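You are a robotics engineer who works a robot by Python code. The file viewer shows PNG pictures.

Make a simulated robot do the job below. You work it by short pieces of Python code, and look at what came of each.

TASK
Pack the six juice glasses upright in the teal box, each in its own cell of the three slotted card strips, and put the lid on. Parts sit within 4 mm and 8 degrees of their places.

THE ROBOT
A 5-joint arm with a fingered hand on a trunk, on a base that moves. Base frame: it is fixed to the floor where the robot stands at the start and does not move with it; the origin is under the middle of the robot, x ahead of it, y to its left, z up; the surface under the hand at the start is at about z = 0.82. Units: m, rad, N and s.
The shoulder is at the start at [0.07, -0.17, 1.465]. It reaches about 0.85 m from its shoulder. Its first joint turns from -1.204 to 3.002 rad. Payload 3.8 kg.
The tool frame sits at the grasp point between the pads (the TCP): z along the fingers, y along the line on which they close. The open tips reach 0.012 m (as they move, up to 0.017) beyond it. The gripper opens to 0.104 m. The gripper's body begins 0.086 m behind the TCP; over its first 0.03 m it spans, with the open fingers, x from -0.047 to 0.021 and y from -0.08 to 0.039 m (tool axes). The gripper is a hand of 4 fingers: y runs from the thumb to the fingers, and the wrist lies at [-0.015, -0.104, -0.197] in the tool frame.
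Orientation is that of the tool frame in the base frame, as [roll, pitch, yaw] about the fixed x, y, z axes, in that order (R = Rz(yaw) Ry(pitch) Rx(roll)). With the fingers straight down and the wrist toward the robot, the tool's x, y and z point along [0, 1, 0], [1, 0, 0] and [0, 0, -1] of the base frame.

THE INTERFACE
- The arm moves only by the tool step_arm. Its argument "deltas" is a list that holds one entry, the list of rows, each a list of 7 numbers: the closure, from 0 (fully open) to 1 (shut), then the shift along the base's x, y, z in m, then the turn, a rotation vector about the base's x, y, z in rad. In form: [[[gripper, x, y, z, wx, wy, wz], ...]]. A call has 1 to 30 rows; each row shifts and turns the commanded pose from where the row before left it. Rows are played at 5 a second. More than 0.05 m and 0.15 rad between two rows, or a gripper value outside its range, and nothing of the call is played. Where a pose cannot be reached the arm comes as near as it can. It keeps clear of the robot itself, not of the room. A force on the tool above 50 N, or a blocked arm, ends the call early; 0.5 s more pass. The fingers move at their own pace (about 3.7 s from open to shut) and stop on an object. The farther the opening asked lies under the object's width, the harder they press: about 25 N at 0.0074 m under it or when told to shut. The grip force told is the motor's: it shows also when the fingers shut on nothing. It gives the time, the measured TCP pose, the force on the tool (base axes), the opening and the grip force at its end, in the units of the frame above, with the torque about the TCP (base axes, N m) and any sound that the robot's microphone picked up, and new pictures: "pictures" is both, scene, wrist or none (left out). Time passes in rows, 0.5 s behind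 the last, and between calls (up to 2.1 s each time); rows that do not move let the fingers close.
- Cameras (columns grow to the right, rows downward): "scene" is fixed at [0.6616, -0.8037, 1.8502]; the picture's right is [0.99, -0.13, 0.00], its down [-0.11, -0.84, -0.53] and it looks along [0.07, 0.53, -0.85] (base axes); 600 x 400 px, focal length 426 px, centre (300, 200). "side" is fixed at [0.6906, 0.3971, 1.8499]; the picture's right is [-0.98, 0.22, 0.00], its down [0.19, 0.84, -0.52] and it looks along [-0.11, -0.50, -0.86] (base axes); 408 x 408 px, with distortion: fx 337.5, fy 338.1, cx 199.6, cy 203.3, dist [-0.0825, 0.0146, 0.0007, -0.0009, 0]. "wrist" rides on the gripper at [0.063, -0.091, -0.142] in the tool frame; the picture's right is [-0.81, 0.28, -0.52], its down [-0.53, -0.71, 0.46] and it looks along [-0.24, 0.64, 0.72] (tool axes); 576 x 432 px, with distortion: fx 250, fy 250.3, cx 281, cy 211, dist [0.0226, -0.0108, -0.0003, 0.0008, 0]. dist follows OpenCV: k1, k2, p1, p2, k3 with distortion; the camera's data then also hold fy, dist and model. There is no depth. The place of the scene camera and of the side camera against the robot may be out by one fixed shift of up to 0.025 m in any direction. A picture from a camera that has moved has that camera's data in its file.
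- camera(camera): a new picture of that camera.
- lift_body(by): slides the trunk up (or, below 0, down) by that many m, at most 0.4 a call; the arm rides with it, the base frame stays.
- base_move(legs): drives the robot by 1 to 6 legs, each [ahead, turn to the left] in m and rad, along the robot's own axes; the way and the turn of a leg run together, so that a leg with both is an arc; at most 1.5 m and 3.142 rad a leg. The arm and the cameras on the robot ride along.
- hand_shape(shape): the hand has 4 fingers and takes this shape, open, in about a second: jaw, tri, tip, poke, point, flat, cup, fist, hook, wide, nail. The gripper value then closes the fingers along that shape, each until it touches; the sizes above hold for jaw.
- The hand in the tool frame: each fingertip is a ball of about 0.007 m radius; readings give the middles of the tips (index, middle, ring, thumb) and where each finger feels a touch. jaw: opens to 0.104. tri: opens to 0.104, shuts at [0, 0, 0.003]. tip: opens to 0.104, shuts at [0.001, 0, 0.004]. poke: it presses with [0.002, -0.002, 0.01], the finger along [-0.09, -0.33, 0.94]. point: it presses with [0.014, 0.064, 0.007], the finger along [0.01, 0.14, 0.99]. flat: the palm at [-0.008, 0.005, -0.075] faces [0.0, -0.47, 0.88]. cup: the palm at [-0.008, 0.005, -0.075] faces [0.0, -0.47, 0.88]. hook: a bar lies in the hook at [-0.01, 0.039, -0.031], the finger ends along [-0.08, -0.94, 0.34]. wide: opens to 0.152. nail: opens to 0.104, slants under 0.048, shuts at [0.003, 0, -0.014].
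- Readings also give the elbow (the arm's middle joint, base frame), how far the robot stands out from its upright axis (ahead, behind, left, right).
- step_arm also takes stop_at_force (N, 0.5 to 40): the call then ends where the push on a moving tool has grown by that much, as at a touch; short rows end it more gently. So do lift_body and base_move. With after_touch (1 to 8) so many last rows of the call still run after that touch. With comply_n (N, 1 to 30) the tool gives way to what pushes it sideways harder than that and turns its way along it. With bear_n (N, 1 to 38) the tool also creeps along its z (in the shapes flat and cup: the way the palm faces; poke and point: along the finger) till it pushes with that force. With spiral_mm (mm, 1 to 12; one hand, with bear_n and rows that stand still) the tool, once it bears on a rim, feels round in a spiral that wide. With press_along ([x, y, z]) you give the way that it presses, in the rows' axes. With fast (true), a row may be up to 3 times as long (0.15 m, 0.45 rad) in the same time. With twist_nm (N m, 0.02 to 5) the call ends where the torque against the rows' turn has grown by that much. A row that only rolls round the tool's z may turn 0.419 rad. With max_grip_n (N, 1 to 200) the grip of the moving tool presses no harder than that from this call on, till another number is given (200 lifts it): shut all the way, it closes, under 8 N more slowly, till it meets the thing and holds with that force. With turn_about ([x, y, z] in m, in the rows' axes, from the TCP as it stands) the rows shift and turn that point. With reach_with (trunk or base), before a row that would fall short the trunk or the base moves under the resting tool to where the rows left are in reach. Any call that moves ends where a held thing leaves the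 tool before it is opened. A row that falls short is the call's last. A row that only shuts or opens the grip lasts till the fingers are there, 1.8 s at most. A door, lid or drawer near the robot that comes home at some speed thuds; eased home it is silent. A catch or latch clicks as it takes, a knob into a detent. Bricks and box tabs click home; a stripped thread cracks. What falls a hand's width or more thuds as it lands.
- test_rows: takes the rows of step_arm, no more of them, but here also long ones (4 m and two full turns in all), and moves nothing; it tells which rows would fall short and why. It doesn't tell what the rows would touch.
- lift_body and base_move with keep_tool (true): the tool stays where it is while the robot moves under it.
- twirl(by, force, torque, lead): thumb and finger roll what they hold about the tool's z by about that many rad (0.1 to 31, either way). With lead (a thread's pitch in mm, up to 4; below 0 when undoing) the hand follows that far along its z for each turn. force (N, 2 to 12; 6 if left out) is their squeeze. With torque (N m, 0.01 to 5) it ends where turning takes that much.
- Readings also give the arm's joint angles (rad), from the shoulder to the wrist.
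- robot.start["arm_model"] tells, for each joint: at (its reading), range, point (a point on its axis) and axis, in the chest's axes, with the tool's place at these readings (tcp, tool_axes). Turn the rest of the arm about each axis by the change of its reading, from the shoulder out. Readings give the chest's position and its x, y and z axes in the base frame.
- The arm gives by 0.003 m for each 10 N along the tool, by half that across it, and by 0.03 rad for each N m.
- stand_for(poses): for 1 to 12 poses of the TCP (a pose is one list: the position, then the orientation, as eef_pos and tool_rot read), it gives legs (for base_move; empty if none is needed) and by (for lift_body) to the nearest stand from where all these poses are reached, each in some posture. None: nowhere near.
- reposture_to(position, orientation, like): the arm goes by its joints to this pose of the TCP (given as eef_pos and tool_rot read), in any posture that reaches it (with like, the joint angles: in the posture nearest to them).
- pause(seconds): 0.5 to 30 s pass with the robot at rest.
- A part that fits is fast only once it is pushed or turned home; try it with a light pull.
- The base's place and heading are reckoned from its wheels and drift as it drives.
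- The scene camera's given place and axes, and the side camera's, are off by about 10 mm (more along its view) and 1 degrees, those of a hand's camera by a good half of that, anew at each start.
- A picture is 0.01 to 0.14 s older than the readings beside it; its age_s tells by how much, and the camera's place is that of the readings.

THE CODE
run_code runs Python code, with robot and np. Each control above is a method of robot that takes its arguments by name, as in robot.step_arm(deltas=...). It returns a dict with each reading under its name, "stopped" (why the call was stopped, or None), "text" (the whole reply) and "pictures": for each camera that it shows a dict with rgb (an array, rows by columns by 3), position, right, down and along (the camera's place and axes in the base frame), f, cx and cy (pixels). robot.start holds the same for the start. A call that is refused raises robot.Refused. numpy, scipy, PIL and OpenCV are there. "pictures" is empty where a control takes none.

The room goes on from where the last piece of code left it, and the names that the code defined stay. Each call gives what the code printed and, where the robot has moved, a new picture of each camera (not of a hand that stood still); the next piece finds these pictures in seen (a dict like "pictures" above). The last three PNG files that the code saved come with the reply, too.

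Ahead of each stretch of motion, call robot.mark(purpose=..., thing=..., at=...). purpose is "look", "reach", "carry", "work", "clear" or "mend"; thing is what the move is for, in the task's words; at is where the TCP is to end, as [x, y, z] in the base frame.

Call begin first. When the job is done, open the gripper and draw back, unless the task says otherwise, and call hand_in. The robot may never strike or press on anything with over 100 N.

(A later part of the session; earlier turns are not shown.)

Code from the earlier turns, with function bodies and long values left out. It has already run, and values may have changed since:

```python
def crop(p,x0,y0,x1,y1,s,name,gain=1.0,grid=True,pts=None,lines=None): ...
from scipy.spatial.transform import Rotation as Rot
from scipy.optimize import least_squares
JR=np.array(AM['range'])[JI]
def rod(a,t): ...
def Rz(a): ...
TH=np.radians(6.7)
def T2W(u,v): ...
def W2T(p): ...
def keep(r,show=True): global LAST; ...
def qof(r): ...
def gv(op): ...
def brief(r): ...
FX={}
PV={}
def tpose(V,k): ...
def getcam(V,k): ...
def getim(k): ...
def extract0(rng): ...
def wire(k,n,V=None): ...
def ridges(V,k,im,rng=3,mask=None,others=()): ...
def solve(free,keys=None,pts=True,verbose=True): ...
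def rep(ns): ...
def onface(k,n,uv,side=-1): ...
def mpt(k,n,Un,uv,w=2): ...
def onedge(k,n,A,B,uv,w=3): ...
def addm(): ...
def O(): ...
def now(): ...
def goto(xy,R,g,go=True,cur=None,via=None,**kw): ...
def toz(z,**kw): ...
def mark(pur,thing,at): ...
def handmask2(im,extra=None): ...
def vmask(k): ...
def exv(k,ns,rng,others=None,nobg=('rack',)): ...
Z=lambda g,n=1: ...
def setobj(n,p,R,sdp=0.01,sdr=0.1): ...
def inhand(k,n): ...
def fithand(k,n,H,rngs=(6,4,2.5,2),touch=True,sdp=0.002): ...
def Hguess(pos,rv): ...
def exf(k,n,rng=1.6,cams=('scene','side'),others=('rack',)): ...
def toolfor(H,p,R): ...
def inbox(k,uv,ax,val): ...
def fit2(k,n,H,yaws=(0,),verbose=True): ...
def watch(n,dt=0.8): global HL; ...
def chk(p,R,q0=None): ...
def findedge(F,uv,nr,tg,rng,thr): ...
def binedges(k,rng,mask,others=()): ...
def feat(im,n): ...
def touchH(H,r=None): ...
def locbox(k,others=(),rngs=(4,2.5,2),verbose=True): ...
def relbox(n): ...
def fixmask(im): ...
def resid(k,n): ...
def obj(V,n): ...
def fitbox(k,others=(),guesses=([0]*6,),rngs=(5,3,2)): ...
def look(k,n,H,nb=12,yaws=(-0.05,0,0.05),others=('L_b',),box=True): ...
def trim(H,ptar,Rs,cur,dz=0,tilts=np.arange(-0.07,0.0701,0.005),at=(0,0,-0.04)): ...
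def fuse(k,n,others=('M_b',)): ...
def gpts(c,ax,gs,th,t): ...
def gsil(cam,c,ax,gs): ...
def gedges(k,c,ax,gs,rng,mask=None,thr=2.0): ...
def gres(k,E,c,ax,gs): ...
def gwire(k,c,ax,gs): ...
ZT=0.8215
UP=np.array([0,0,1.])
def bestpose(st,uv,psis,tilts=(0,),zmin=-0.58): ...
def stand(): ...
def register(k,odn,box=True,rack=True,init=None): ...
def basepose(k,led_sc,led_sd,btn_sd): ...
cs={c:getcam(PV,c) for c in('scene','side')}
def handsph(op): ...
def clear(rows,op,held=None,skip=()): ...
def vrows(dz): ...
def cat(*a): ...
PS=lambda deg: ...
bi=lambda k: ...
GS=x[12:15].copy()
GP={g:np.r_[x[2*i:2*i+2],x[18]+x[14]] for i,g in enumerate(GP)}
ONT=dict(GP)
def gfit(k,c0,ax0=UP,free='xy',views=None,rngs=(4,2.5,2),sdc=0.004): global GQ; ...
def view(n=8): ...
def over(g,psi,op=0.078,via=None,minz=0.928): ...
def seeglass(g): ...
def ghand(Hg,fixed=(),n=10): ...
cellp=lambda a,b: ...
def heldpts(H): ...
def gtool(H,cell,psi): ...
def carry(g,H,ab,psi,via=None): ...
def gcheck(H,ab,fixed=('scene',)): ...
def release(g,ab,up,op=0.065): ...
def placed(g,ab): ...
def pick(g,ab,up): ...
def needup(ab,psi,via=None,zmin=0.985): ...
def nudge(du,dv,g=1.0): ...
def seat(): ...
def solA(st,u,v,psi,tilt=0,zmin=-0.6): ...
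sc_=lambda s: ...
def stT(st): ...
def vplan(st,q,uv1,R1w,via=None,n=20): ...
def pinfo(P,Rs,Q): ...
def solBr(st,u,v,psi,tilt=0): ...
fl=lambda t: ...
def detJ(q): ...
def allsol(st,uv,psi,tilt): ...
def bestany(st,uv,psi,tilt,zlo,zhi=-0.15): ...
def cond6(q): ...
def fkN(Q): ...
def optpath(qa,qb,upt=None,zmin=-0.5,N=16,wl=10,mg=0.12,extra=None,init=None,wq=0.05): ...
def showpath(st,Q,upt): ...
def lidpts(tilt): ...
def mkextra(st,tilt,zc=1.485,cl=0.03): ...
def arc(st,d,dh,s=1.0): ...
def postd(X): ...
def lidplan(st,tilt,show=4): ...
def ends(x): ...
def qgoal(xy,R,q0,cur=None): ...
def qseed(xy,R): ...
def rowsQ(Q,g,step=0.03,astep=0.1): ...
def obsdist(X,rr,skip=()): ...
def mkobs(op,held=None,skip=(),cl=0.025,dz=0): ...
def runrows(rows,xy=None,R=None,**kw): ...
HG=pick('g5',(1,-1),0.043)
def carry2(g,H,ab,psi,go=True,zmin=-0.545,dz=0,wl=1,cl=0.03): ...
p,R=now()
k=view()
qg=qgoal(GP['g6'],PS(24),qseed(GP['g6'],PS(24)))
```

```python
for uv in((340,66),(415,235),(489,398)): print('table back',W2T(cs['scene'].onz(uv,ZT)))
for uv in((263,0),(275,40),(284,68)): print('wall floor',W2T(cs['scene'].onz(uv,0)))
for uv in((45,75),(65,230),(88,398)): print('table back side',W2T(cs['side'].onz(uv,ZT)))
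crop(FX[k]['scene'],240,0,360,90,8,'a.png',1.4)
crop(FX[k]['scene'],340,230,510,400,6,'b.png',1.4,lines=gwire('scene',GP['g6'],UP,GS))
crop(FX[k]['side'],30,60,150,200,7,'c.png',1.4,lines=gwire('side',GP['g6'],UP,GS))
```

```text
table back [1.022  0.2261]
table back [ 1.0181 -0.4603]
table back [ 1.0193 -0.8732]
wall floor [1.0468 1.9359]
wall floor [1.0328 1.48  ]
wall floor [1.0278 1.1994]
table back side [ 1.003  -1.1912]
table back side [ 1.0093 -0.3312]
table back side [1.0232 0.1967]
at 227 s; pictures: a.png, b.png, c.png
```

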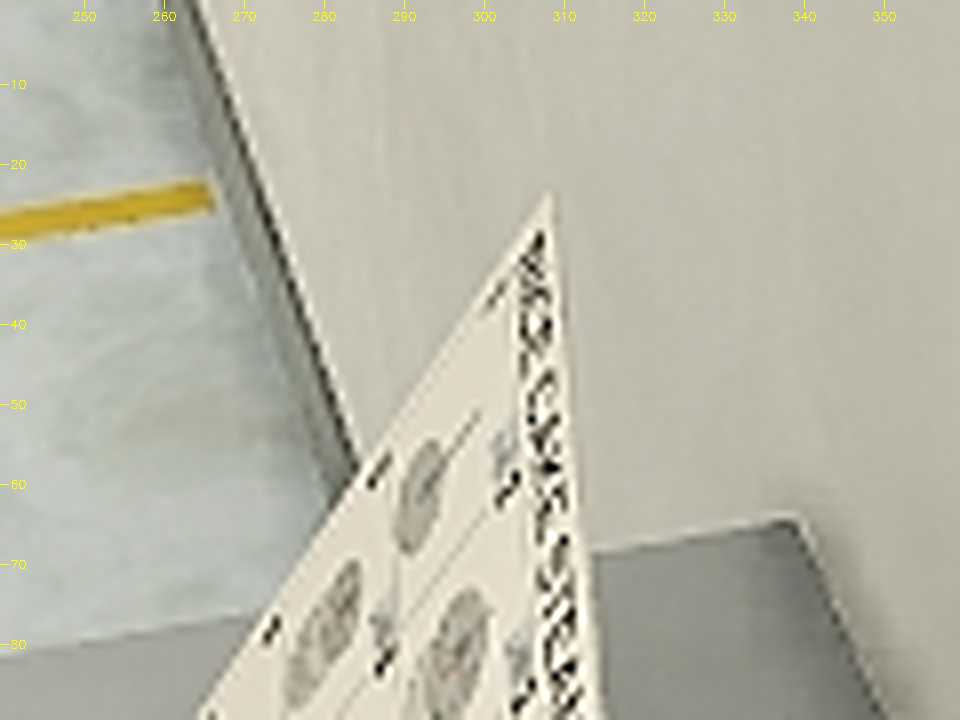

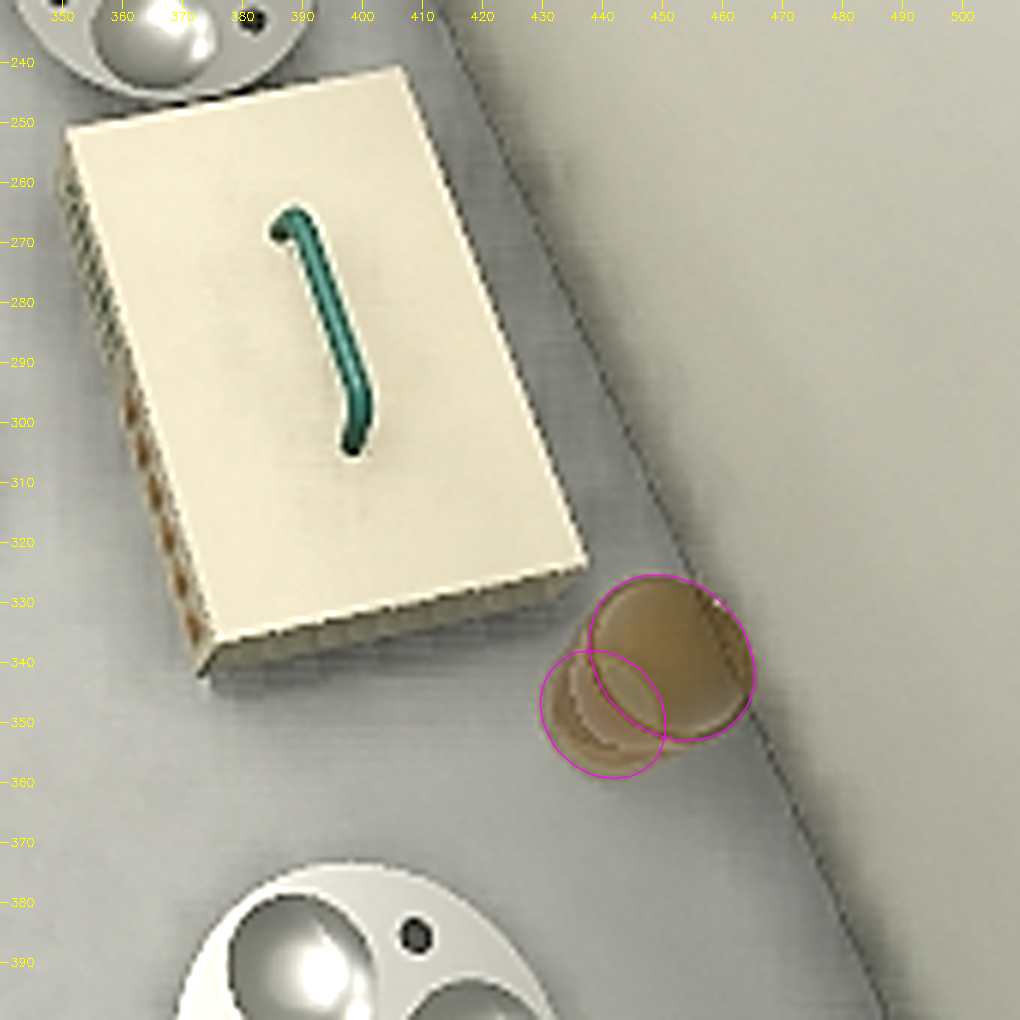

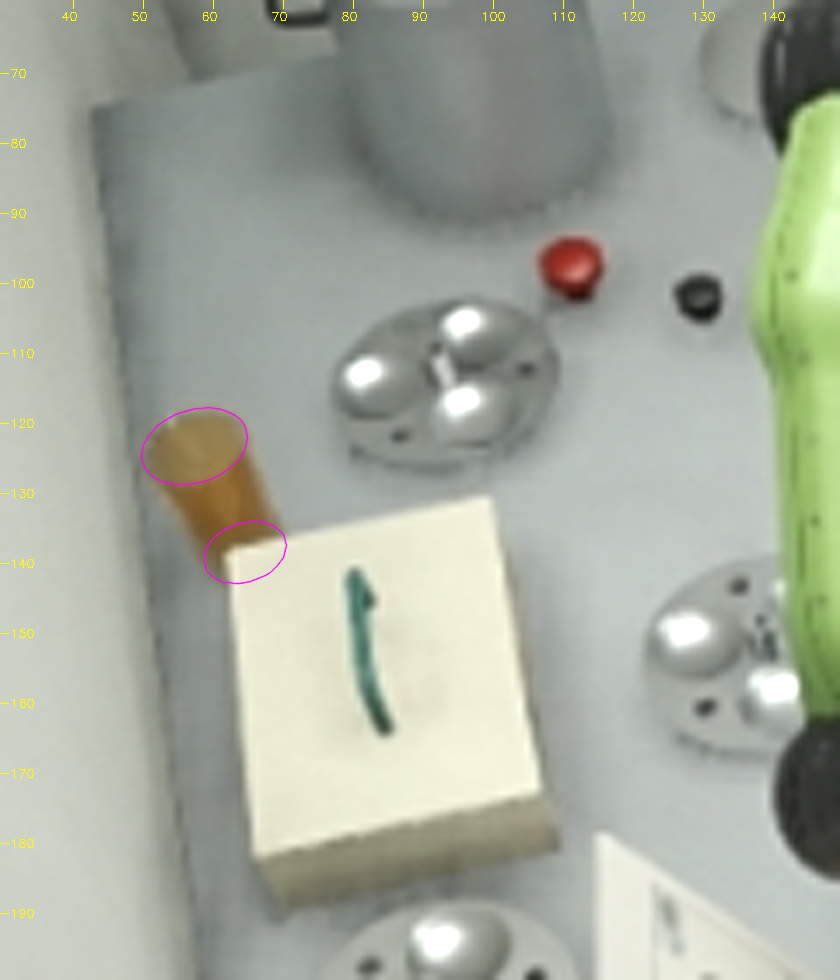

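```python
from scipy.ndimage import map_coordinates
ims=[FX[kk]['scene'].astype(float) for kk in list(FX)[-3:]];im=np.mean(ims,0).mean(2);cS=getcam(PV,'scene')
def prof(us,vs,z):
    X=np.array([[np.r_[T2W(u,v)[:2],z] for u in us] for v in vs]);uv=np.array([[cS.proj(x) for x in r_] for r_ in X])
    return map_coordinates(im,[uv[...,1],uv[...,0]],order=1).mean(0)
us=np.arange(0.98,1.09,0.005)
print(us)
for v0 in(1.3,1.6,1.75): print(v0,np.round(prof(us,np.linspace(v0,v0+0.15,20),0)))
us=np.arange(1.0,1.04,0.002);print(us)
for v0 in(0.05,-0.2,-0.45,-0.87): print(v0,np.round(prof(us,np.linspace(v0,v0+0.1,20),ZT)))
```

```text
[0.98  0.985 0.99  0.995 1.    1.005 1.01  1.015 1.02  1.025 1.03  1.035 1.04  1.045 1.05  1.055 1.06  1.065 1.07  1.075 1.08  1.085 1.09 ]
1.3 [122. 120. 117. 114. 112. 110. 108. 107. 102.  94.  95.  98.  96.  73.  67. 121. 146. 140. 138. 137. 137. 141. 141.]
1.6 [120. 119. 117. 115. 113. 110. 113. 117. 108.  98. 101. 102. 102.  80.  63. 107. 143. 141. 138. 138. 139. 140. 140.]
1.75 [123. 120. 117. 114. 112. 111. 109. 108. 103.  97.  97. 100.  99.  86.  72. 105. 142. 142. 138. 139. 139. 140. 141.]
[1.    1.002 1.004 1.006 1.008 1.01  1.012 1.014 1.016 1.018 1.02  1.022 1.024 1.026 1.028 1.03  1.032 1.034 1.036 1.038 1.04 ]
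0.05 [ 88.  87.  85.  84.  83.  82.  81.  80.  77.  73.  80.  94.  97.  96.  98. 100. 102. 105. 107. 110. 113.]
-0.2 [ 93.  91.  90.  88.  86.  85.  84.  83.  79.  71.  74.  79.  81.  83.  85.  88.  91.  94.  97. 100. 102.]
-0.45 [104. 102. 100.  98.  96.  94.  93.  93.  82.  75.  81.  85.  88.  92.  95.  99. 103. 107. 111. 114. 116.]
-0.87 [ 90.  89.  87.  85.  83.  82.  82.  72.  64.  73.  77.  80.  85.  90.  95. 101. 105. 108. 111. 113. 115.]
at 227 s; pictures: none, as the robot has not moved
```

```python
Vax=Rz(TH)@[0,1,0]
def R6(psi,tl): return rod(Vax,-tl)@PS(psi)
for tl in(0,0.08,0.12,0.16):
    for psi in(25,35,45,55):
        R=R6(psi,tl);s=[(float(s[0]),s[1],float(s[2]),float(s[3])) for s in chk(GP['g6'],R) if s[0]<-0.15]
        if not s: continue
        S_=handsph(0.066);ue=(((GP['g6']+S_[:,:3]@R.T)@Rz(TH))[:,0]+S_[:,3]).max()
        Rp=Rz(np.radians(141-psi))@R;s2=[(float(s[0]),float(s[2]),float(s[3])) for s in chk(cellp(-1,-1),Rp) if s[0]<-0.05]
        print(tl,psi,s,'u ext %.3f'%ue,s2)
print(R6(40,0.12)[:,2])
```

```text
0 25 [(-0.415, array([-0.95,  1.15,  0.32,  0.63,  2.07]), 0.197, 0.237)] u ext 1.020 [(-0.232, 0.332, 0.283)]
0 35 [(-0.372, array([-0.92,  1.18,  0.13,  0.89,  1.93]), 0.094, 0.164)] u ext 1.017 [(-0.232, 0.332, 0.283)]
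0 45 [(-0.297, array([ 2.23,  1.9 ,  0.11, -1.23, -1.29]), 0.074, 0.122), (-0.153, array([ 2.17,  1.78,  0.49, -1.63, -1.16]), 0.38, 0.134)] u ext 1.015 [(-0.232, 0.332, 0.283)]
0.08 25 [(-0.445, array([-0.82,  1.09,  0.29,  0.54,  1.93]), 0.253, 0.235)] u ext 1.016 [(-0.225, 0.402, 0.282)]
0.08 35 [(-0.41, array([-0.8 ,  1.12,  0.14,  0.78,  1.8 ]), 0.109, 0.225)] u ext 1.013 [(-0.23, 0.401, 0.29)]
0.08 55 [(-0.273, array([ 2.29,  1.89,  0.23, -1.37, -1.48]), 0.193, 0.078), (-0.183, array([ 2.26,  1.8 ,  0.45, -1.61, -1.39]), 0.4, 0.082)] u ext 1.008 [(-0.24, 0.393, 0.303)]
0.12 25 [(-0.457, array([-0.74,  1.06,  0.24,  0.52,  1.84]), 0.206, 0.21)] u ext 1.015 [(-0.223, 0.438, 0.282)]
0.12 35 [(-0.424, array([-0.74,  1.09,  0.12,  0.75,  1.73]), 0.086, 0.244)] u ext 1.012 [(-0.23, 0.437, 0.294)]
0.12 55 [(-0.314, array([ 2.34,  1.93,  0.15, -1.25, -1.56]), 0.117, 0.144)] u ext 1.006 [(-0.243, 0.424, 0.312)]
0.16 25 [(-0.467, array([-0.64,  1.03,  0.17,  0.53,  1.75]), 0.134, 0.192)] u ext 1.013 [(-0.22, 0.474, 0.282)]
0.16 35 [(-0.435, array([-0.66,  1.06,  0.08,  0.73,  1.65]), 0.045, 0.245)] u ext 1.010 [(-0.23, 0.474, 0.297)]
0.16 55 [(-0.341, array([ 2.39,  1.97,  0.12, -1.18, -1.64]), 0.084, 0.186)] u ext 1.003 [(-0.246, 0.457, 0.32)]
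[ 0.1189  0.014  -0.9928]
at 227 s; pictures: none, as the robot has not moved
```

```python
release('g5',(1,-1),0.28,op=0.064)
k=placed('g5',(1,-1))
Rg6=R6(33,0.1);pg6=GP['g6']-Rg6@[0,0.001,0.0035]
qg=qgoal(pg6,Rg6,qseed(pg6,Rg6))
Q,c_=optpath(qof(LAST),qg,-UP,zmin=-0.43,extra=mkobs(0.066,cl=0.045),wl=0.2,mg=0.12)
showpath(stand(),Q,-UP);rows6,ps=rowsQ(Q,gv(0.067));clear(cat(rows6,vrows(0.8995-ps[-1,2])),0.067);print(robot.test_rows(deltas=rows6)['text'])
```

```text
{'stopped': None, 'clock': 228.1, 'eef_pos': [0.6013, -0.1298, 0.9006], 'tool_rot': [3.137, -0.005, -2.103], 'force': [-0.8, 0.0, -0.3], 'mean force': [0.11, 0.04, 0.23], 'wrist_torque': [0.03, -0.04, 0.01], 'opening': 0.0652, 'finger_force': 0.0, 'fingertips': [[0.009, 0.0392, 0.0035], [-0.0082, 0.0395, 0.0035], [-0.0253, -0.0079, -0.0582], [-0.0004, -0.0401, 0.0025]], 'joint angles': [-0.742, 2.185, 0.0, 1.34, 0.0, 0.876, 1.47], "joints allow a turn about the tool's z of": [0.0, 0.0], 'trunk travel left (down, up)': [-0.571, 0.369], 'chest position': [0.2258, -0.6778, 1.117]}
{'stopped': None, 'clock': 231.8, 'eef_pos': [0.6038, -0.1306, 1.1812], 'tool_rot': [3.138, -0.004, -2.104], 'force': [0.3, 0.5, -0.2], 'wrist_torque': [0.0, 0.0, -0.01], 'opening': 0.0655, 'finger_force': 0.2, 'fingertips': [[0.009, 0.0392, 0.0035], [-0.0082, 0.0395, 0.0035], [-0.0248, -0.007, -0.0549], [-0.0004, -0.0401, 0.0025]], 'joint angles': [-0.747, 2.183, 0.0, 1.346, 0.0, 0.866, 1.464], 'trunk travel left (down, up)': [-0.851, 0.089], 'chest position': [0.2253, -0.6773, 1.3977]}
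glass fit n [30, 8, 13] good 26.0 med 0.52 shift [1.7757 0.8307 0.0001] tilt [0. 0.]
placed off [ 1.8582  0.6246 29.8105]
[ 0.584 -0.207 -0.218] psi 142 tilt [0. 0.] [-0.75  2.18  1.35  0.87  1.46] c6 0.49 det -0.49
[ 0.624 -0.228 -0.222] psi 139 tilt [0.06 0.02] [-0.77  2.1   1.21  1.    1.45] c6 0.52 det -0.52
[ 0.664 -0.251 -0.226] psi 136 tilt [0.1  0.02] [-0.8   2.03  1.08  1.12  1.44] c6 0.54 det -0.54
[ 0.702 -0.276 -0.229] psi 132 tilt [0.13 0.02] [-0.82  1.96  0.96  1.21  1.44] c6 0.56 det -0.54
[ 0.737 -0.305 -0.232] psi 128 tilt [0.15 0.02] [-0.84  1.89  0.84  1.29  1.44] c6 0.58 det -0.53
[ 0.77  -0.336 -0.236] psi 123 tilt [0.15 0.  ] [-0.85  1.83  0.73  1.34  1.44] c6 0.59 det -0.51
[ 0.801 -0.369 -0.242] psi 117 tilt [ 0.15 -0.01] [-0.86  1.76  0.63  1.38  1.45] c6 0.61 det -0.49
[ 0.828 -0.404 -0.253] psi 111 tilt [ 0.15 -0.02] [-0.87  1.7   0.55  1.38  1.47] c6 0.62 det -0.48
[ 0.851 -0.44  -0.269] psi 104 tilt [ 0.13 -0.03] [-0.89  1.63  0.48  1.36  1.49] c6 0.61 det -0.49
[ 0.872 -0.478 -0.288] psi 96 tilt [ 0.12 -0.03] [-0.9   1.56  0.43  1.32  1.52] c6 0.60 det -0.50
[ 0.891 -0.516 -0.308] psi 88 tilt [ 0.1  -0.03] [-0.9   1.49  0.39  1.27  1.55] c6 0.57 det -0.52
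[ 0.906 -0.555 -0.328] psi 80 tilt [ 0.08 -0.03] [-0.9   1.42  0.35  1.2   1.58] c6 0.54 det -0.54
[ 0.92  -0.594 -0.349] psi 71 tilt [ 0.06 -0.04] [-0.89  1.35  0.31  1.13  1.62] c6 0.49 det -0.55
[ 0.932 -0.633 -0.37 ] psi 62 tilt [ 0.03 -0.04] [-0.87  1.28  0.28  1.04  1.66] c6 0.44 det -0.55
[ 0.941 -0.672 -0.39 ] psi 53 tilt [-0.01 -0.03] [-0.84  1.21  0.24  0.94  1.7 ] c6 0.38 det -0.54
[ 0.95  -0.711 -0.41 ] psi 43 tilt [-0.05 -0.02] [-0.81  1.15  0.21  0.83  1.74] c6 0.32 det -0.52
[ 0.957 -0.75  -0.429] psi 33 tilt [-0.1 -0. ] [-0.76  1.09  0.16  0.71  1.78] c6 0.26 det -0.48
n 30 max step 0.029 0.096 marg 0.13 c6 0.26 z [1.18  1.179 1.178 1.176 1.174 1.172 1.17  1.168 1.166 1.164 1.161 1.157 1.151 1.144 1.134 1.123 1.112 1.1   1.088 1.075 1.062 1.05  1.037 1.025 1.013 1.002
 0.991 0.982 0.975 0.971 0.968]
{'wall': 0.018, 'lid': 0.036, 'g6': 0.003}
every row is in reach
fingertips at the last pose, as now bent (base frame): [[1.067, -0.587, 0.968], [1.079, -0.6, 0.969], [1.049, -0.643, 1.025], [1.013, -0.645, 0.963]]
at 232 s; pictures: scene, wrist, side, b.png, c.png
```

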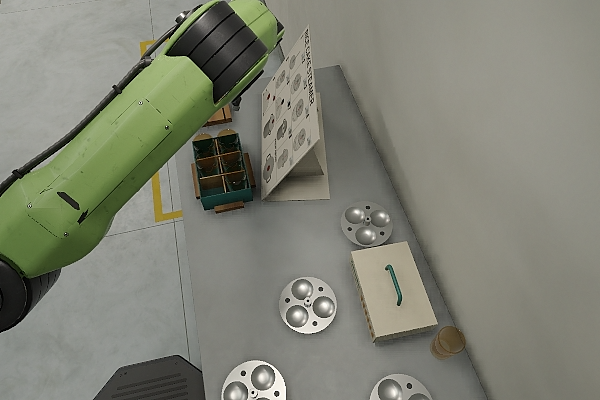

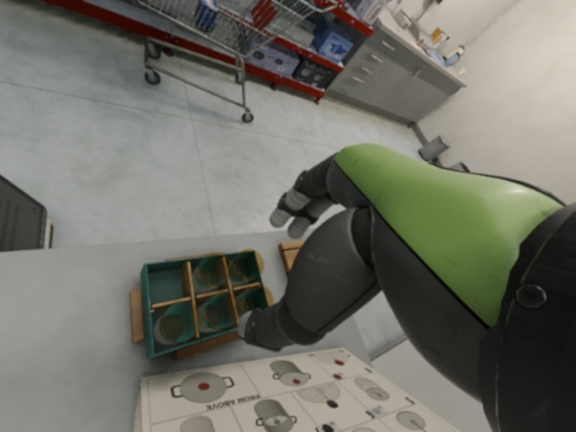

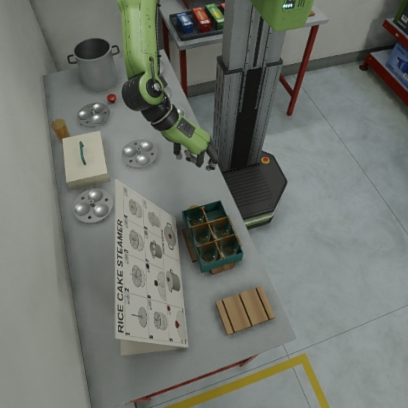

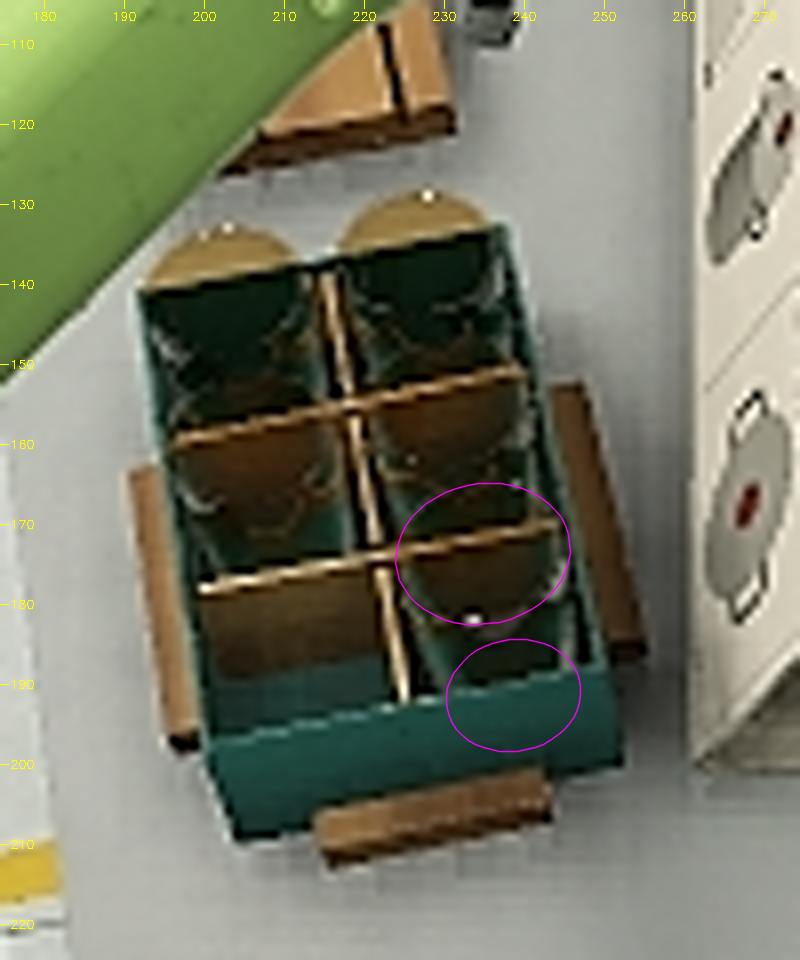

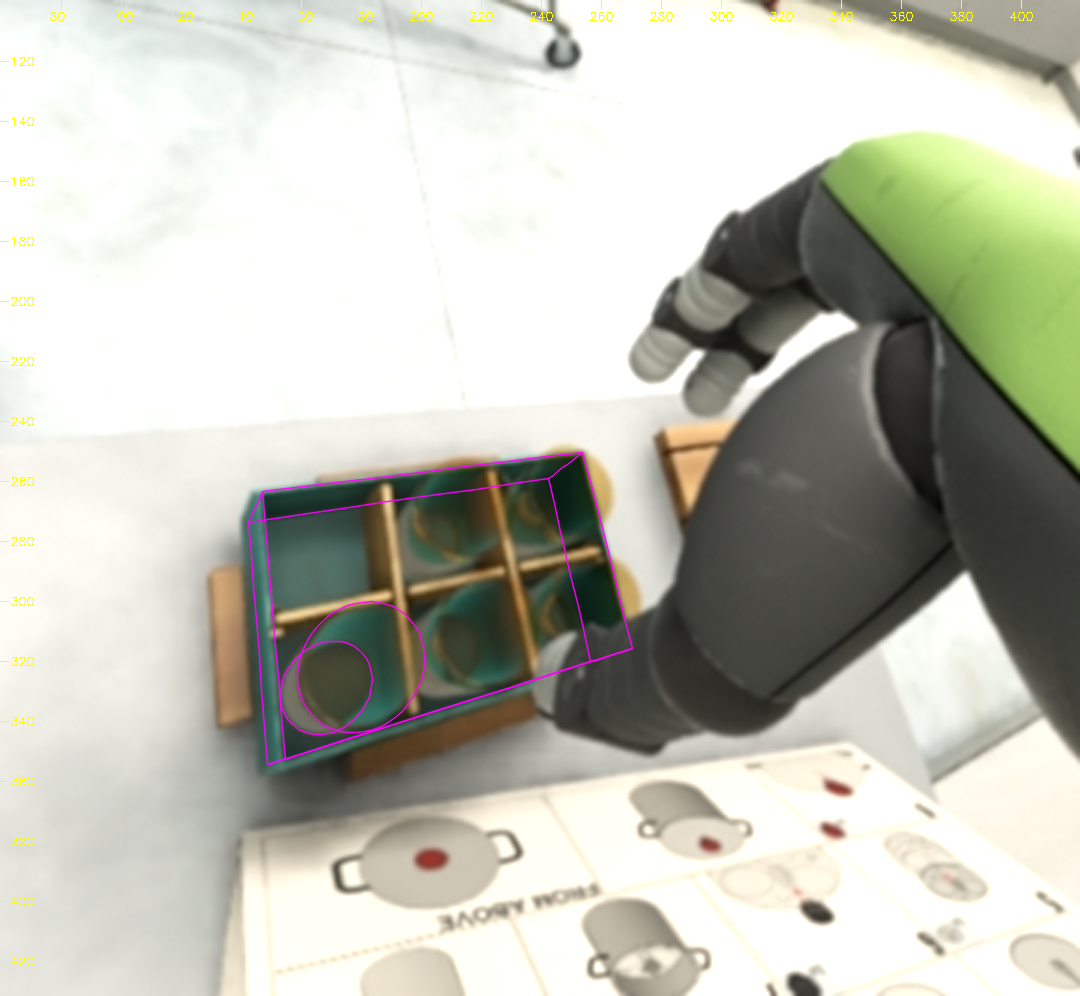

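```python
mark('reach','juice glass',GP['g6']-[0,0,0.01])
runrows(rows6,pg6,Rg6)
k=view();cg,_=gfit(k,GP['g6']);p,R=tpose(PV,k);p[2]=0.8995
print('glass axis at contact height, in tool',(np.r_[cg[:2],0.896]-p)@R*1000,W2T(p))
crop(getim(k),60,120,420,432,3,'a.png',1.5,lines=gwire(k,cg,UP,GS)+wire(k,'lid'));k6=k
```

```text
{'stopped': None, 'clock': 238.3, 'eef_pos': [1.043, -0.6186, 0.9707], 'tool_rot': [3.053, 0.054, 2.276], 'force': [-0.2, -0.2, 0.7], 'wrist_torque': [0.01, 0.01, 0.02], 'opening': 0.0669, 'finger_force': 0.1, 'fingertips': [[0.0096, 0.0395, 0.0037], [-0.0083, 0.0398, 0.0043], [-0.0248, -0.007, -0.0549], [-0.0006, -0.0407, 0.0024]], 'joint angles': [-0.759, 1.089, 0.0, 0.164, 0.0, 0.703, 1.775], "joints allow a turn about the tool's z of": [0.0, 0.0], 'trunk travel left (down, up)': [-0.851, 0.089], 'chest position': [0.2259, -0.678, 1.401]}
err [-0.5058  0.7538] [ 0.0025 -0.0028 -0.0008] z 0.9708931375616612
glass fit n [75] good 72.0 med 0.18 shift [ 0.2679 -0.3477  0.0005] tilt [0. 0.]
glass axis at contact height, in tool [-1.3339  0.8681  3.6678] [ 0.9575 -0.7494]
at 238 s; pictures: scene, wrist, side, a.png
```

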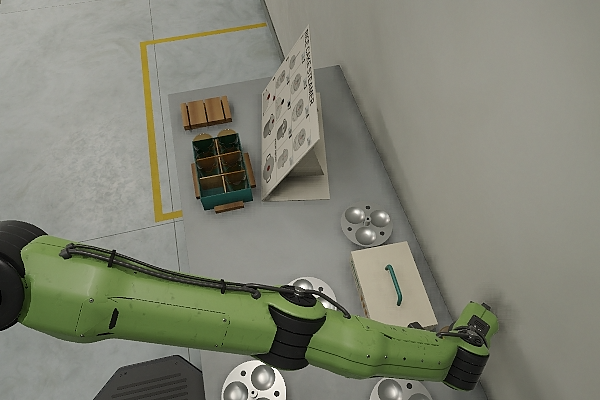

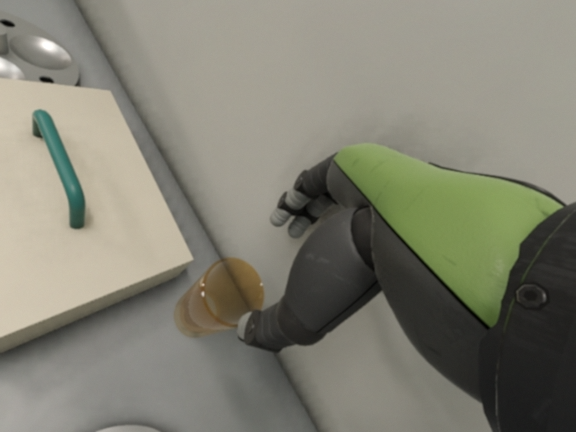

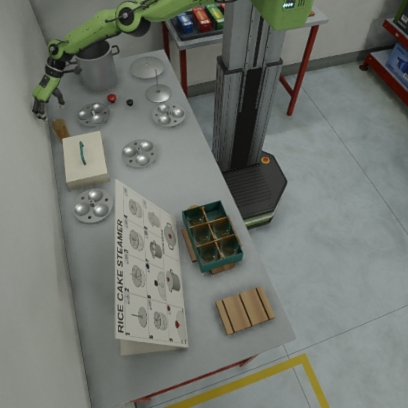

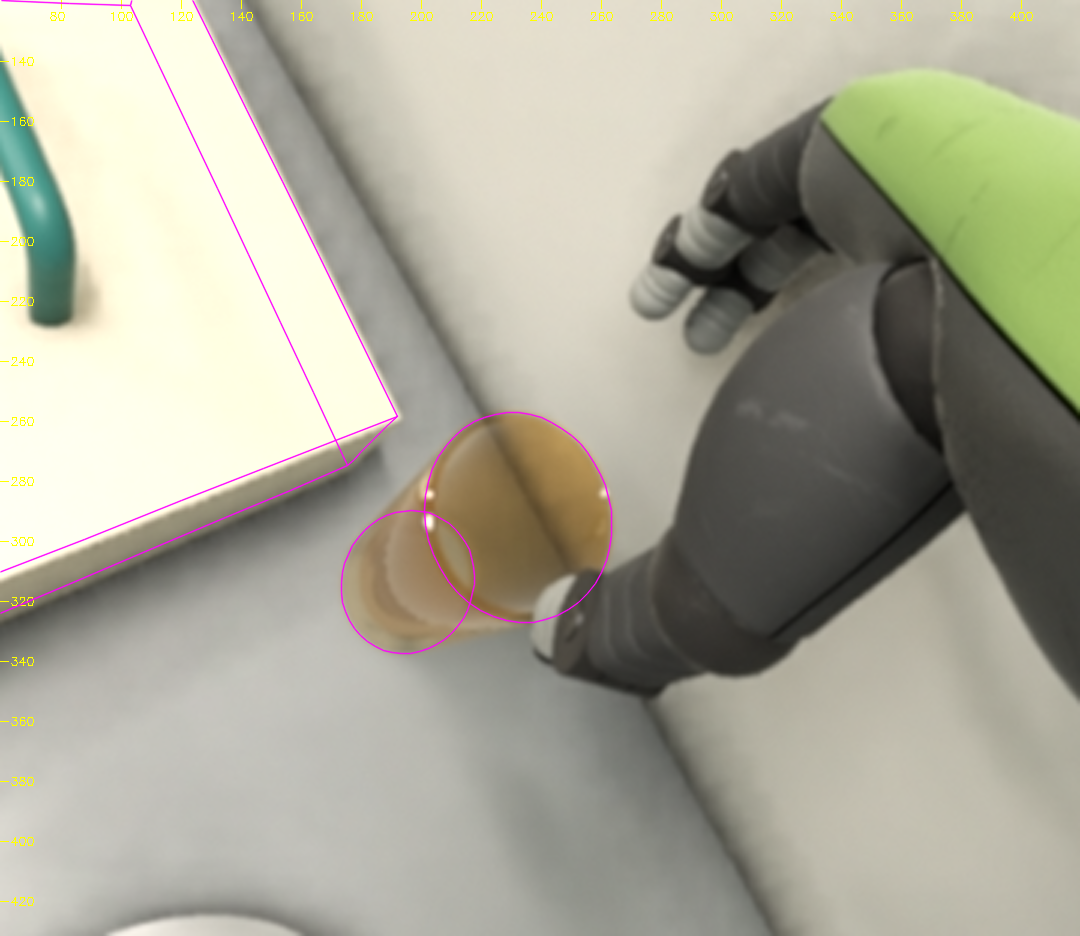

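```python
toz(0.8998)
k7=view()
brief(robot.step_arm(deltas=Z(1.0),max_grip_n=10))
assert 0.04<LAST['opening']<0.056 and LAST['finger_force']>7,'grip'
p,R=now();H6=((np.r_[cg[:2],0.9093]-p)@R*[0,0,1]+(np.r_[0,0,0.0135]@R)*[1,1,0]+[0,-0.001,0],UP@R);print(H6)
mark('carry','juice glass',np.r_[cellp(-1,-1)[:2],0.901])
brief(robot.lift_body(by=0.11))
k8,HG,c,ax=ghand(H6)
crop(getim(k8),60,100,420,432,3,'a.png',1.7,lines=gwire(k8,c,ax,GS))
Q=carry2('g6',HG,(-1,-1),141,go=False,cl=0.04);showpath(stand(),Q,HG[1])
```

```text
{'stopped': None, 'clock': 239.7, 'eef_pos': [1.0438, -0.6188, 0.9004], 'tool_rot': [3.056, 0.054, 2.279], 'force': [0.7, 0.0, 0.4], 'wrist_torque': [0.02, -0.03, -0.01], 'opening': 0.0669, 'finger_force': 0.0, 'fingertips': [[0.0096, 0.0395, 0.0037], [-0.0083, 0.0398, 0.0043], [-0.0248, -0.007, -0.0549], [-0.0006, -0.0407, 0.0024]], 'joint angles': [-0.764, 1.093, 0.0, 0.161, 0.0, 0.712, 1.778], 'trunk travel left (down, up)': [-0.78, 0.16], 'chest position': [0.2251, -0.6781, 1.3268]}
{'stopped': None, 'clock': 241.2, 'eef_pos': [1.0438, -0.6196, 0.8997], 'tool_rot': [3.057, 0.052, 2.278], 'force': [-0.2, 1.2, 0.3], 'mean force': [0.2, 0.24, 0.01], 'wrist_torque': [0.0, 0.0, 0.01], 'opening': 0.0494, 'finger_force': 10.0, 'fingertips': [[0.009, 0.0309, 0.0046], [-0.0091, 0.0312, 0.004], [-0.0253, -0.0073, -0.0597], [0.0009, -0.0336, 0.0028]], 'touch': [[0.0078, 0.026, 0.0029], [-0.0071, 0.0271, 0.0027], None, [0.0014, -0.0288, 0.0033]], 'joint angles': [-0.764, 1.091, 0.0, 0.162, 0.0, 0.71, 1.778], "joints allow a turn about the tool's z of": [0.0, 0.0], 'trunk travel left (down, up)': [-0.78, 0.16], 'chest position': [0.2255, -0.678, 1.3268]}
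(array([-0.0007,  0.0001, -0.0099]), array([-0.0529,  0.0842, -0.995 ]))
{'stopped': None, 'clock': 243.0, 'eef_pos': [1.0436, -0.6182, 1.0085], 'tool_rot': [3.057, 0.052, 2.279], 'force': [0.1, -0.8, -1.1], 'wrist_torque': [0.0, 0.04, 0.0], 'opening': 0.049, 'finger_force': 9.4, 'fingertips': [[0.009, 0.0309, 0.0046], [-0.0091, 0.0312, 0.004], [-0.0251, -0.0044, -0.065], [-0.0005, -0.0343, 0.0031]], 'touch': [[0.0082, 0.0263, 0.0025], [-0.0074, 0.0268, 0.0025], None, [0.0009, -0.0289, 0.0027]], 'joint angles': [-0.763, 1.093, 0.0, 0.159, 0.0, 0.714, 1.778], 'trunk travel left (down, up)': [-0.89, 0.05], 'chest position': [0.2268, -0.6772, 1.4371]}
glass fit n [45] good 44.0 med 0.08 shift [ 0.6076 -0.9133  0.9481] tilt [ 0.0106 -0.0176]
in hand [ -1.8529   0.0965 -10.7998] [-0.0727  0.0815 -0.994 ]
n 30 max step 0.033 0.109 marg 0.12 c6 0.26 z [1.011 1.013 1.018 1.026 1.036 1.048 1.061 1.075 1.089 1.104 1.12  1.135 1.15  1.165 1.179 1.191 1.202 1.211 1.215 1.216 1.216 1.214 1.211 1.208 1.206 1.204
 1.202 1.202 1.202 1.202 1.202]
{'poster': 0.053, 'wall': 0.021}
{'wall': 0.018, 'box': 0.004, 'g2': 0.006, 'g4': 0.045, 'g5': 0.003}
[ 0.959 -0.749 -0.426] psi 33 tilt [ 0.01 -0.02] [-0.76  1.09  0.16  0.71  1.78] c6 0.26 det -0.47
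[ 0.959 -0.705 -0.403] psi 46 tilt [ 0.01 -0.01] [-0.78  1.16  0.18  0.84  1.67] c6 0.32 det -0.50
[ 0.955 -0.661 -0.38 ] psi 58 tilt [ 0.01 -0.  ] [-0.79  1.22  0.21  0.95  1.58] c6 0.38 det -0.50
[ 0.949 -0.617 -0.355] psi 69 tilt [ 0.01 -0.  ] [-0.81  1.3   0.24  1.05  1.5 ] c6 0.44 det -0.50
[ 0.938 -0.573 -0.33 ] psi 80 tilt [ 0.01 -0.  ] [-0.82  1.37  0.28  1.14  1.44] c6 0.49 det -0.48
[ 0.925 -0.528 -0.305] psi 90 tilt [ 0.01 -0.  ] [-0.84  1.45  0.32  1.21  1.39] c6 0.54 det -0.46
[ 0.907 -0.485 -0.281] psi 99 tilt [ 0.01 -0.  ] [-0.84  1.53  0.37  1.28  1.35] c6 0.58 det -0.43
[ 0.886 -0.441 -0.258] psi 108 tilt [ 0.01 -0.  ] [-0.85  1.62  0.42  1.32  1.32] c6 0.60 det -0.40
[ 0.861 -0.4   -0.239] psi 116 tilt [ 0.01 -0.  ] [-0.84  1.7   0.49  1.35  1.3 ] c6 0.61 det -0.38
[ 0.832 -0.36  -0.225] psi 123 tilt [ 0.01 -0.  ] [-0.83  1.77  0.57  1.35  1.28] c6 0.60 det -0.39
[ 0.798 -0.324 -0.221] psi 129 tilt [0.01 0.  ] [-0.82  1.84  0.69  1.32  1.26] c6 0.58 det -0.43
[ 0.76  -0.291 -0.222] psi 134 tilt [0.01 0.  ] [-0.81  1.89  0.82  1.25  1.25] c6 0.57 det -0.48
[ 0.717 -0.263 -0.226] psi 138 tilt [0.01 0.  ] [-0.79  1.95  0.97  1.15  1.26] c6 0.55 det -0.53
[ 0.671 -0.24  -0.23 ] psi 141 tilt [0.02 0.  ] [-0.76  1.99  1.13  1.04  1.28] c6 0.53 det -0.57
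[ 0.621 -0.224 -0.234] psi 143 tilt [0.02 0.  ] [-0.73  2.04  1.3   0.9   1.31] c6 0.51 det -0.58
[ 0.569 -0.213 -0.235] psi 143 tilt [0.02 0.  ] [-0.69  2.08  1.48  0.73  1.37] c6 0.49 det -0.56
[ 0.516 -0.209 -0.235] psi 141 tilt [-0. -0.] [-0.66  2.14  1.67  0.53  1.44] c6 0.47 det -0.52
at 243 s; pictures: scene, wrist, side, a.png
```

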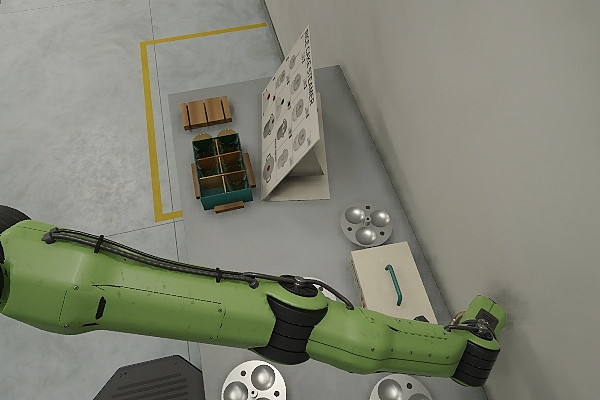

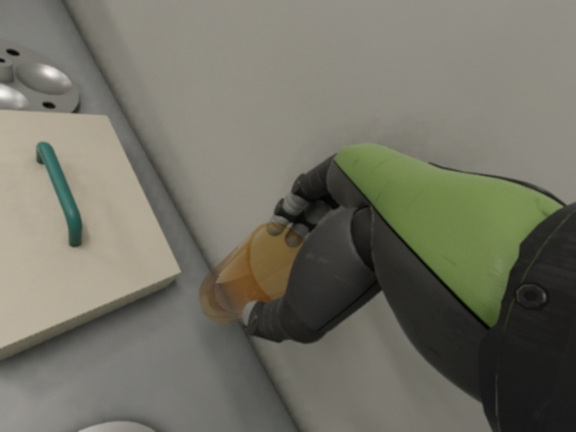

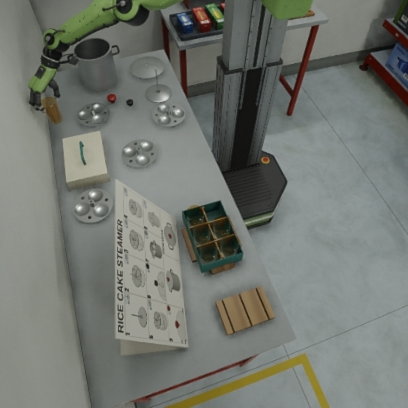

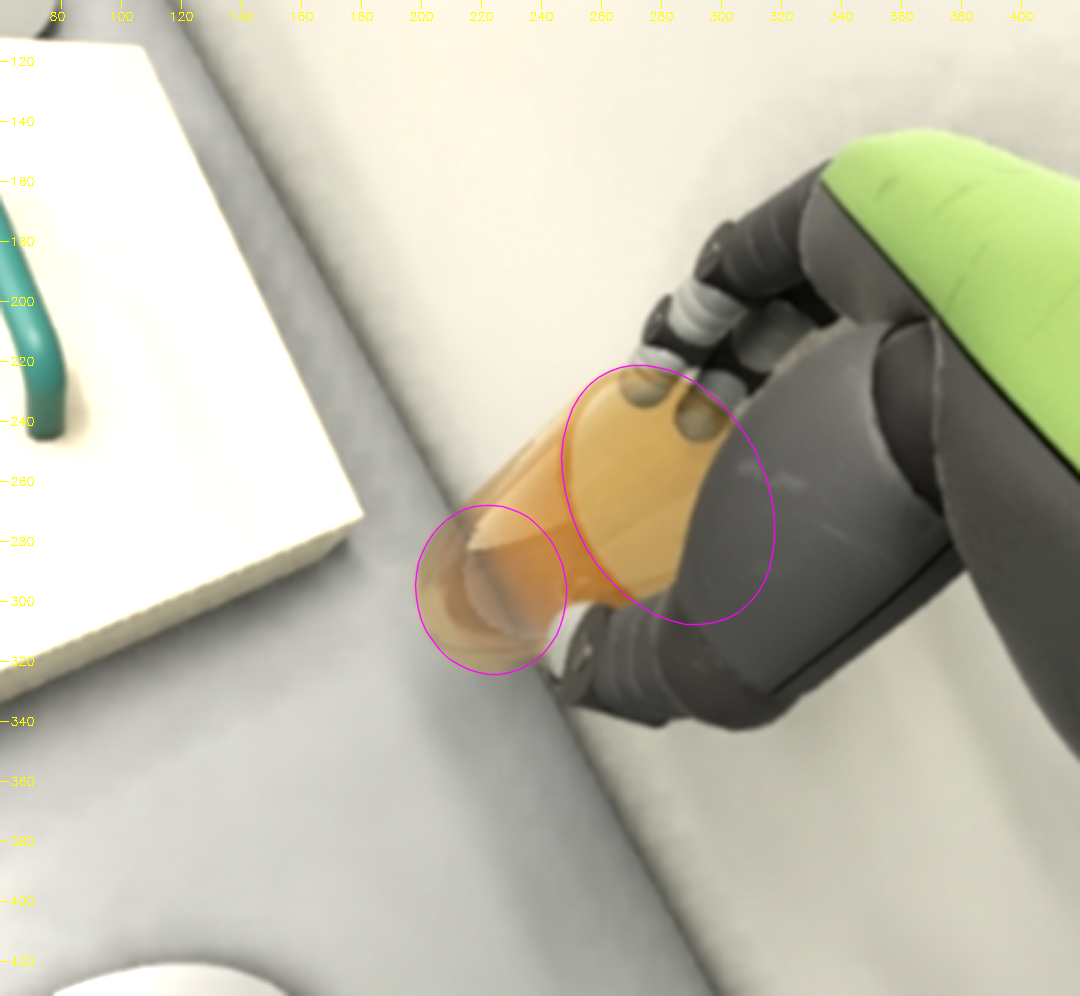

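```python
pg,Rg=gtool(HG,cellp(-1,-1)+obj(PV,'box')[1]@[-0.0008,-0.0005,0],140);qg=qgoal(pg,Rg,qseed(pg,Rg))
ob=mkobs(0.05,heldpts(HG)[24:],skip=('g6',),cl=0.05)
def ex(P,R,Q): return np.r_[ob(P,R,Q),(P[:,:2]-np.linspace(P[0,:2],P[-1,:2],len(P))).ravel()*1.3]
Q,c_=optpath(qof(LAST),qg,HG[1],zmin=-0.43,extra=ex,wl=1,mg=0.12);showpath(stand(),Q,HG[1])
rows,ps=rowsQ(Q,1.0);c1=clear(rows,0.05,heldpts(HG),skip=('g6',));c2=clear(cat(rows,vrows(0.902-ps[-1,2])),0.064,skip=('g6',))
```

```text
[ 0.959 -0.749 -0.426] psi 33 tilt [ 0.01 -0.02] [-0.76  1.09  0.16  0.71  1.78] c6 0.26 det -0.47
[ 0.944 -0.713 -0.409] psi 51 tilt [0.02 0.  ] [-0.77  1.14  0.15  0.92  1.59] c6 0.33 det -0.51
[ 0.927 -0.678 -0.39 ] psi 67 tilt [0.02 0.01] [-0.79  1.18  0.17  1.1   1.41] c6 0.40 det -0.53
[ 0.909 -0.642 -0.37 ] psi 84 tilt [0.01 0.  ] [-0.82  1.24  0.21  1.26  1.26] c6 0.46 det -0.54
[ 0.889 -0.605 -0.347] psi 99 tilt [ 0.01 -0.  ] [-0.86  1.32  0.27  1.38  1.14] c6 0.52 det -0.54
[ 0.87  -0.567 -0.323] psi 113 tilt [ 0.01 -0.  ] [-0.91  1.41  0.33  1.49  1.04] c6 0.57 det -0.54
[ 0.85  -0.526 -0.299] psi 126 tilt [ 0.02 -0.  ] [-0.95  1.51  0.39  1.57  0.96] c6 0.61 det -0.51
[ 0.829 -0.485 -0.274] psi 137 tilt [0.03 0.  ] [-0.97  1.61  0.44  1.64  0.9 ] c6 0.63 det -0.47
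[ 0.806 -0.442 -0.251] psi 147 tilt [0.03 0.  ] [-0.98  1.72  0.49  1.68  0.86] c6 0.63 det -0.42
[ 0.781 -0.399 -0.23 ] psi 154 tilt [0.04 0.01] [-0.97  1.81  0.56  1.7   0.85] c6 0.61 det -0.37
[ 0.751 -0.358 -0.215] psi 160 tilt [0.05 0.01] [-0.94  1.9   0.65  1.67  0.87] c6 0.59 det -0.36
[ 0.717 -0.321 -0.212] psi 162 tilt [0.04 0.01] [-0.9   1.96  0.78  1.58  0.91] c6 0.57 det -0.39
[ 0.68  -0.289 -0.217] psi 162 tilt [0.04 0.01] [-0.85  2.01  0.94  1.43  0.97] c6 0.55 det -0.44
[ 0.64  -0.262 -0.224] psi 160 tilt [0.03 0.01] [-0.8   2.04  1.12  1.25  1.06] c6 0.54 det -0.49
[ 0.598 -0.239 -0.23 ] psi 155 tilt [0.03 0.01] [-0.74  2.07  1.3   1.03  1.17] c6 0.52 det -0.53
[ 0.557 -0.222 -0.236] psi 148 tilt [0.02 0.01] [-0.7   2.1   1.49  0.79  1.3 ] c6 0.50 det -0.54
[ 0.516 -0.209 -0.239] psi 140 tilt [-0. -0.] [-0.66  2.14  1.68  0.5   1.45] c6 0.46 det -0.53
n 30 max step 0.038 0.127 marg 0.12 c6 0.26 z [1.011 1.012 1.015 1.02  1.026 1.034 1.042 1.051 1.061 1.071 1.081 1.093 1.105 1.117 1.131 1.145 1.161 1.178 1.194 1.208 1.22  1.225 1.224 1.22  1.215 1.209
 1.204 1.201 1.199 1.198 1.198]
{'wall': 0.022}
{'wall': 0.019, 'box': 0.005, 'g2': 0.006, 'g4': 0.046, 'g5': 0.005}
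at 243 s; pictures: none, as the robot has not moved
```

```python
def optpath(qa,qb,upt=None,zmin=-0.5,N=16,wl=10,mg=0.12,extra=None,init=None,wq=0.05,wz=0.4,wr=0.9):
    Q0=np.linspace(qa,qb,N+1) if init is None else init
    def f(x):
        Q=np.vstack([qa,x.reshape(-1,5),qb]);P,R=fkN(Q)
        dr=Rot.from_matrix(R[1:]@R[:-1].transpose(0,2,1)).as_rotvec()
        e=[(np.diff(P,axis=0)*[3,3,3*wz]).ravel(),dr.ravel()*wr,np.diff(Q,axis=0).ravel()*wq,np.diff(P,2,axis=0).ravel()*10,np.diff(Q,2,axis=0).ravel()*0.5,np.maximum(zmin-P[:,2],0)*40,
           np.maximum(JR[:,0]+mg-Q,0).ravel()*10,np.maximum(Q-JR[:,1]+mg,0).ravel()*10]
        if upt is not None: e.append((R@upt)[:,:2].ravel()*wl)
        if extra: e.append(extra(P,R,Q))
        return np.concatenate(e)
    s=least_squares(f,Q0[1:-1].ravel(),max_nfev=200);Q=np.vstack([qa,s.x.reshape(-1,5),qb]);return Q,s.cost
ob=mkobs(0.05,heldpts(HG)[24:],skip=('g6',),cl=0.04)
Q,c_=optpath(qof(LAST),qg,HG[1],zmin=-0.43,extra=ex,wl=1,mg=0.12);showpath(stand(),Q,HG[1])
rows,ps=rowsQ(Q,1.0);c1=clear(rows,0.05,heldpts(HG),skip=('g6',));c2=clear(cat(rows,vrows(0.902-ps[-1,2])),0.064,skip=('g6',))
```

```text
[ 0.959 -0.749 -0.426] psi 33 tilt [ 0.01 -0.02] [-0.76  1.09  0.16  0.71  1.78] c6 0.26 det -0.47
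[ 0.949 -0.713 -0.408] psi 48 tilt [ 0.02 -0.  ] [-0.77  1.14  0.15  0.9   1.62] c6 0.33 det -0.51
[ 0.937 -0.676 -0.388] psi 63 tilt [ 0.02 -0.  ] [-0.78  1.19  0.17  1.05  1.48] c6 0.39 det -0.52
[ 0.923 -0.638 -0.366] psi 77 tilt [ 0.02 -0.  ] [-0.8   1.25  0.2   1.19  1.36] c6 0.45 det -0.52
[ 0.908 -0.599 -0.344] psi 90 tilt [ 0.02 -0.  ] [-0.83  1.32  0.25  1.3   1.27] c6 0.50 det -0.52
[ 0.891 -0.559 -0.32 ] psi 102 tilt [ 0.02 -0.  ] [-0.86  1.4   0.31  1.39  1.19] c6 0.55 det -0.51
[ 0.872 -0.517 -0.297] psi 113 tilt [ 0.03 -0.  ] [-0.89  1.49  0.36  1.46  1.13] c6 0.59 det -0.49
[ 0.851 -0.475 -0.274] psi 123 tilt [0.04 0.  ] [-0.9   1.58  0.43  1.52  1.09] c6 0.62 det -0.46
[ 0.827 -0.432 -0.254] psi 132 tilt [0.04 0.  ] [-0.9   1.68  0.49  1.55  1.06] c6 0.63 det -0.44
[ 0.8   -0.39  -0.236] psi 139 tilt [0.05 0.01] [-0.89  1.76  0.58  1.55  1.05] c6 0.62 det -0.42
[ 0.768 -0.35  -0.225] psi 145 tilt [0.05 0.01] [-0.87  1.84  0.68  1.52  1.06] c6 0.60 det -0.43
[ 0.733 -0.313 -0.222] psi 149 tilt [0.05 0.01] [-0.84  1.91  0.81  1.43  1.08] c6 0.58 det -0.46
[ 0.694 -0.282 -0.224] psi 150 tilt [0.05 0.01] [-0.81  1.96  0.96  1.31  1.12] c6 0.56 det -0.50
[ 0.651 -0.255 -0.228] psi 150 tilt [0.05 0.01] [-0.77  2.    1.13  1.16  1.18] c6 0.54 det -0.54
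[ 0.607 -0.235 -0.233] psi 148 tilt [0.04 0.01] [-0.73  2.04  1.31  0.97  1.25] c6 0.52 det -0.56
[ 0.561 -0.22  -0.237] psi 145 tilt [0.03 0.01] [-0.69  2.08  1.49  0.76  1.34] c6 0.50 det -0.56
[ 0.516 -0.209 -0.239] psi 140 tilt [-0. -0.] [-0.66  2.14  1.68  0.5   1.45] c6 0.46 det -0.53
n 30 max step 0.035 0.119 marg 0.12 c6 0.26 z [1.011 1.012 1.016 1.022 1.029 1.038 1.048 1.058 1.068 1.079 1.091 1.104 1.117 1.13  1.145 1.16  1.174 1.187 1.199 1.208 1.214 1.215 1.215 1.212 1.209 1.206
 1.202 1.2   1.199 1.198 1.198]
{'wall': 0.022}
{'wall': 0.019, 'box': 0.005, 'g2': 0.006, 'g4': 0.046, 'g5': 0.005}
at 243 s; pictures: none, as the robot has not moved
```

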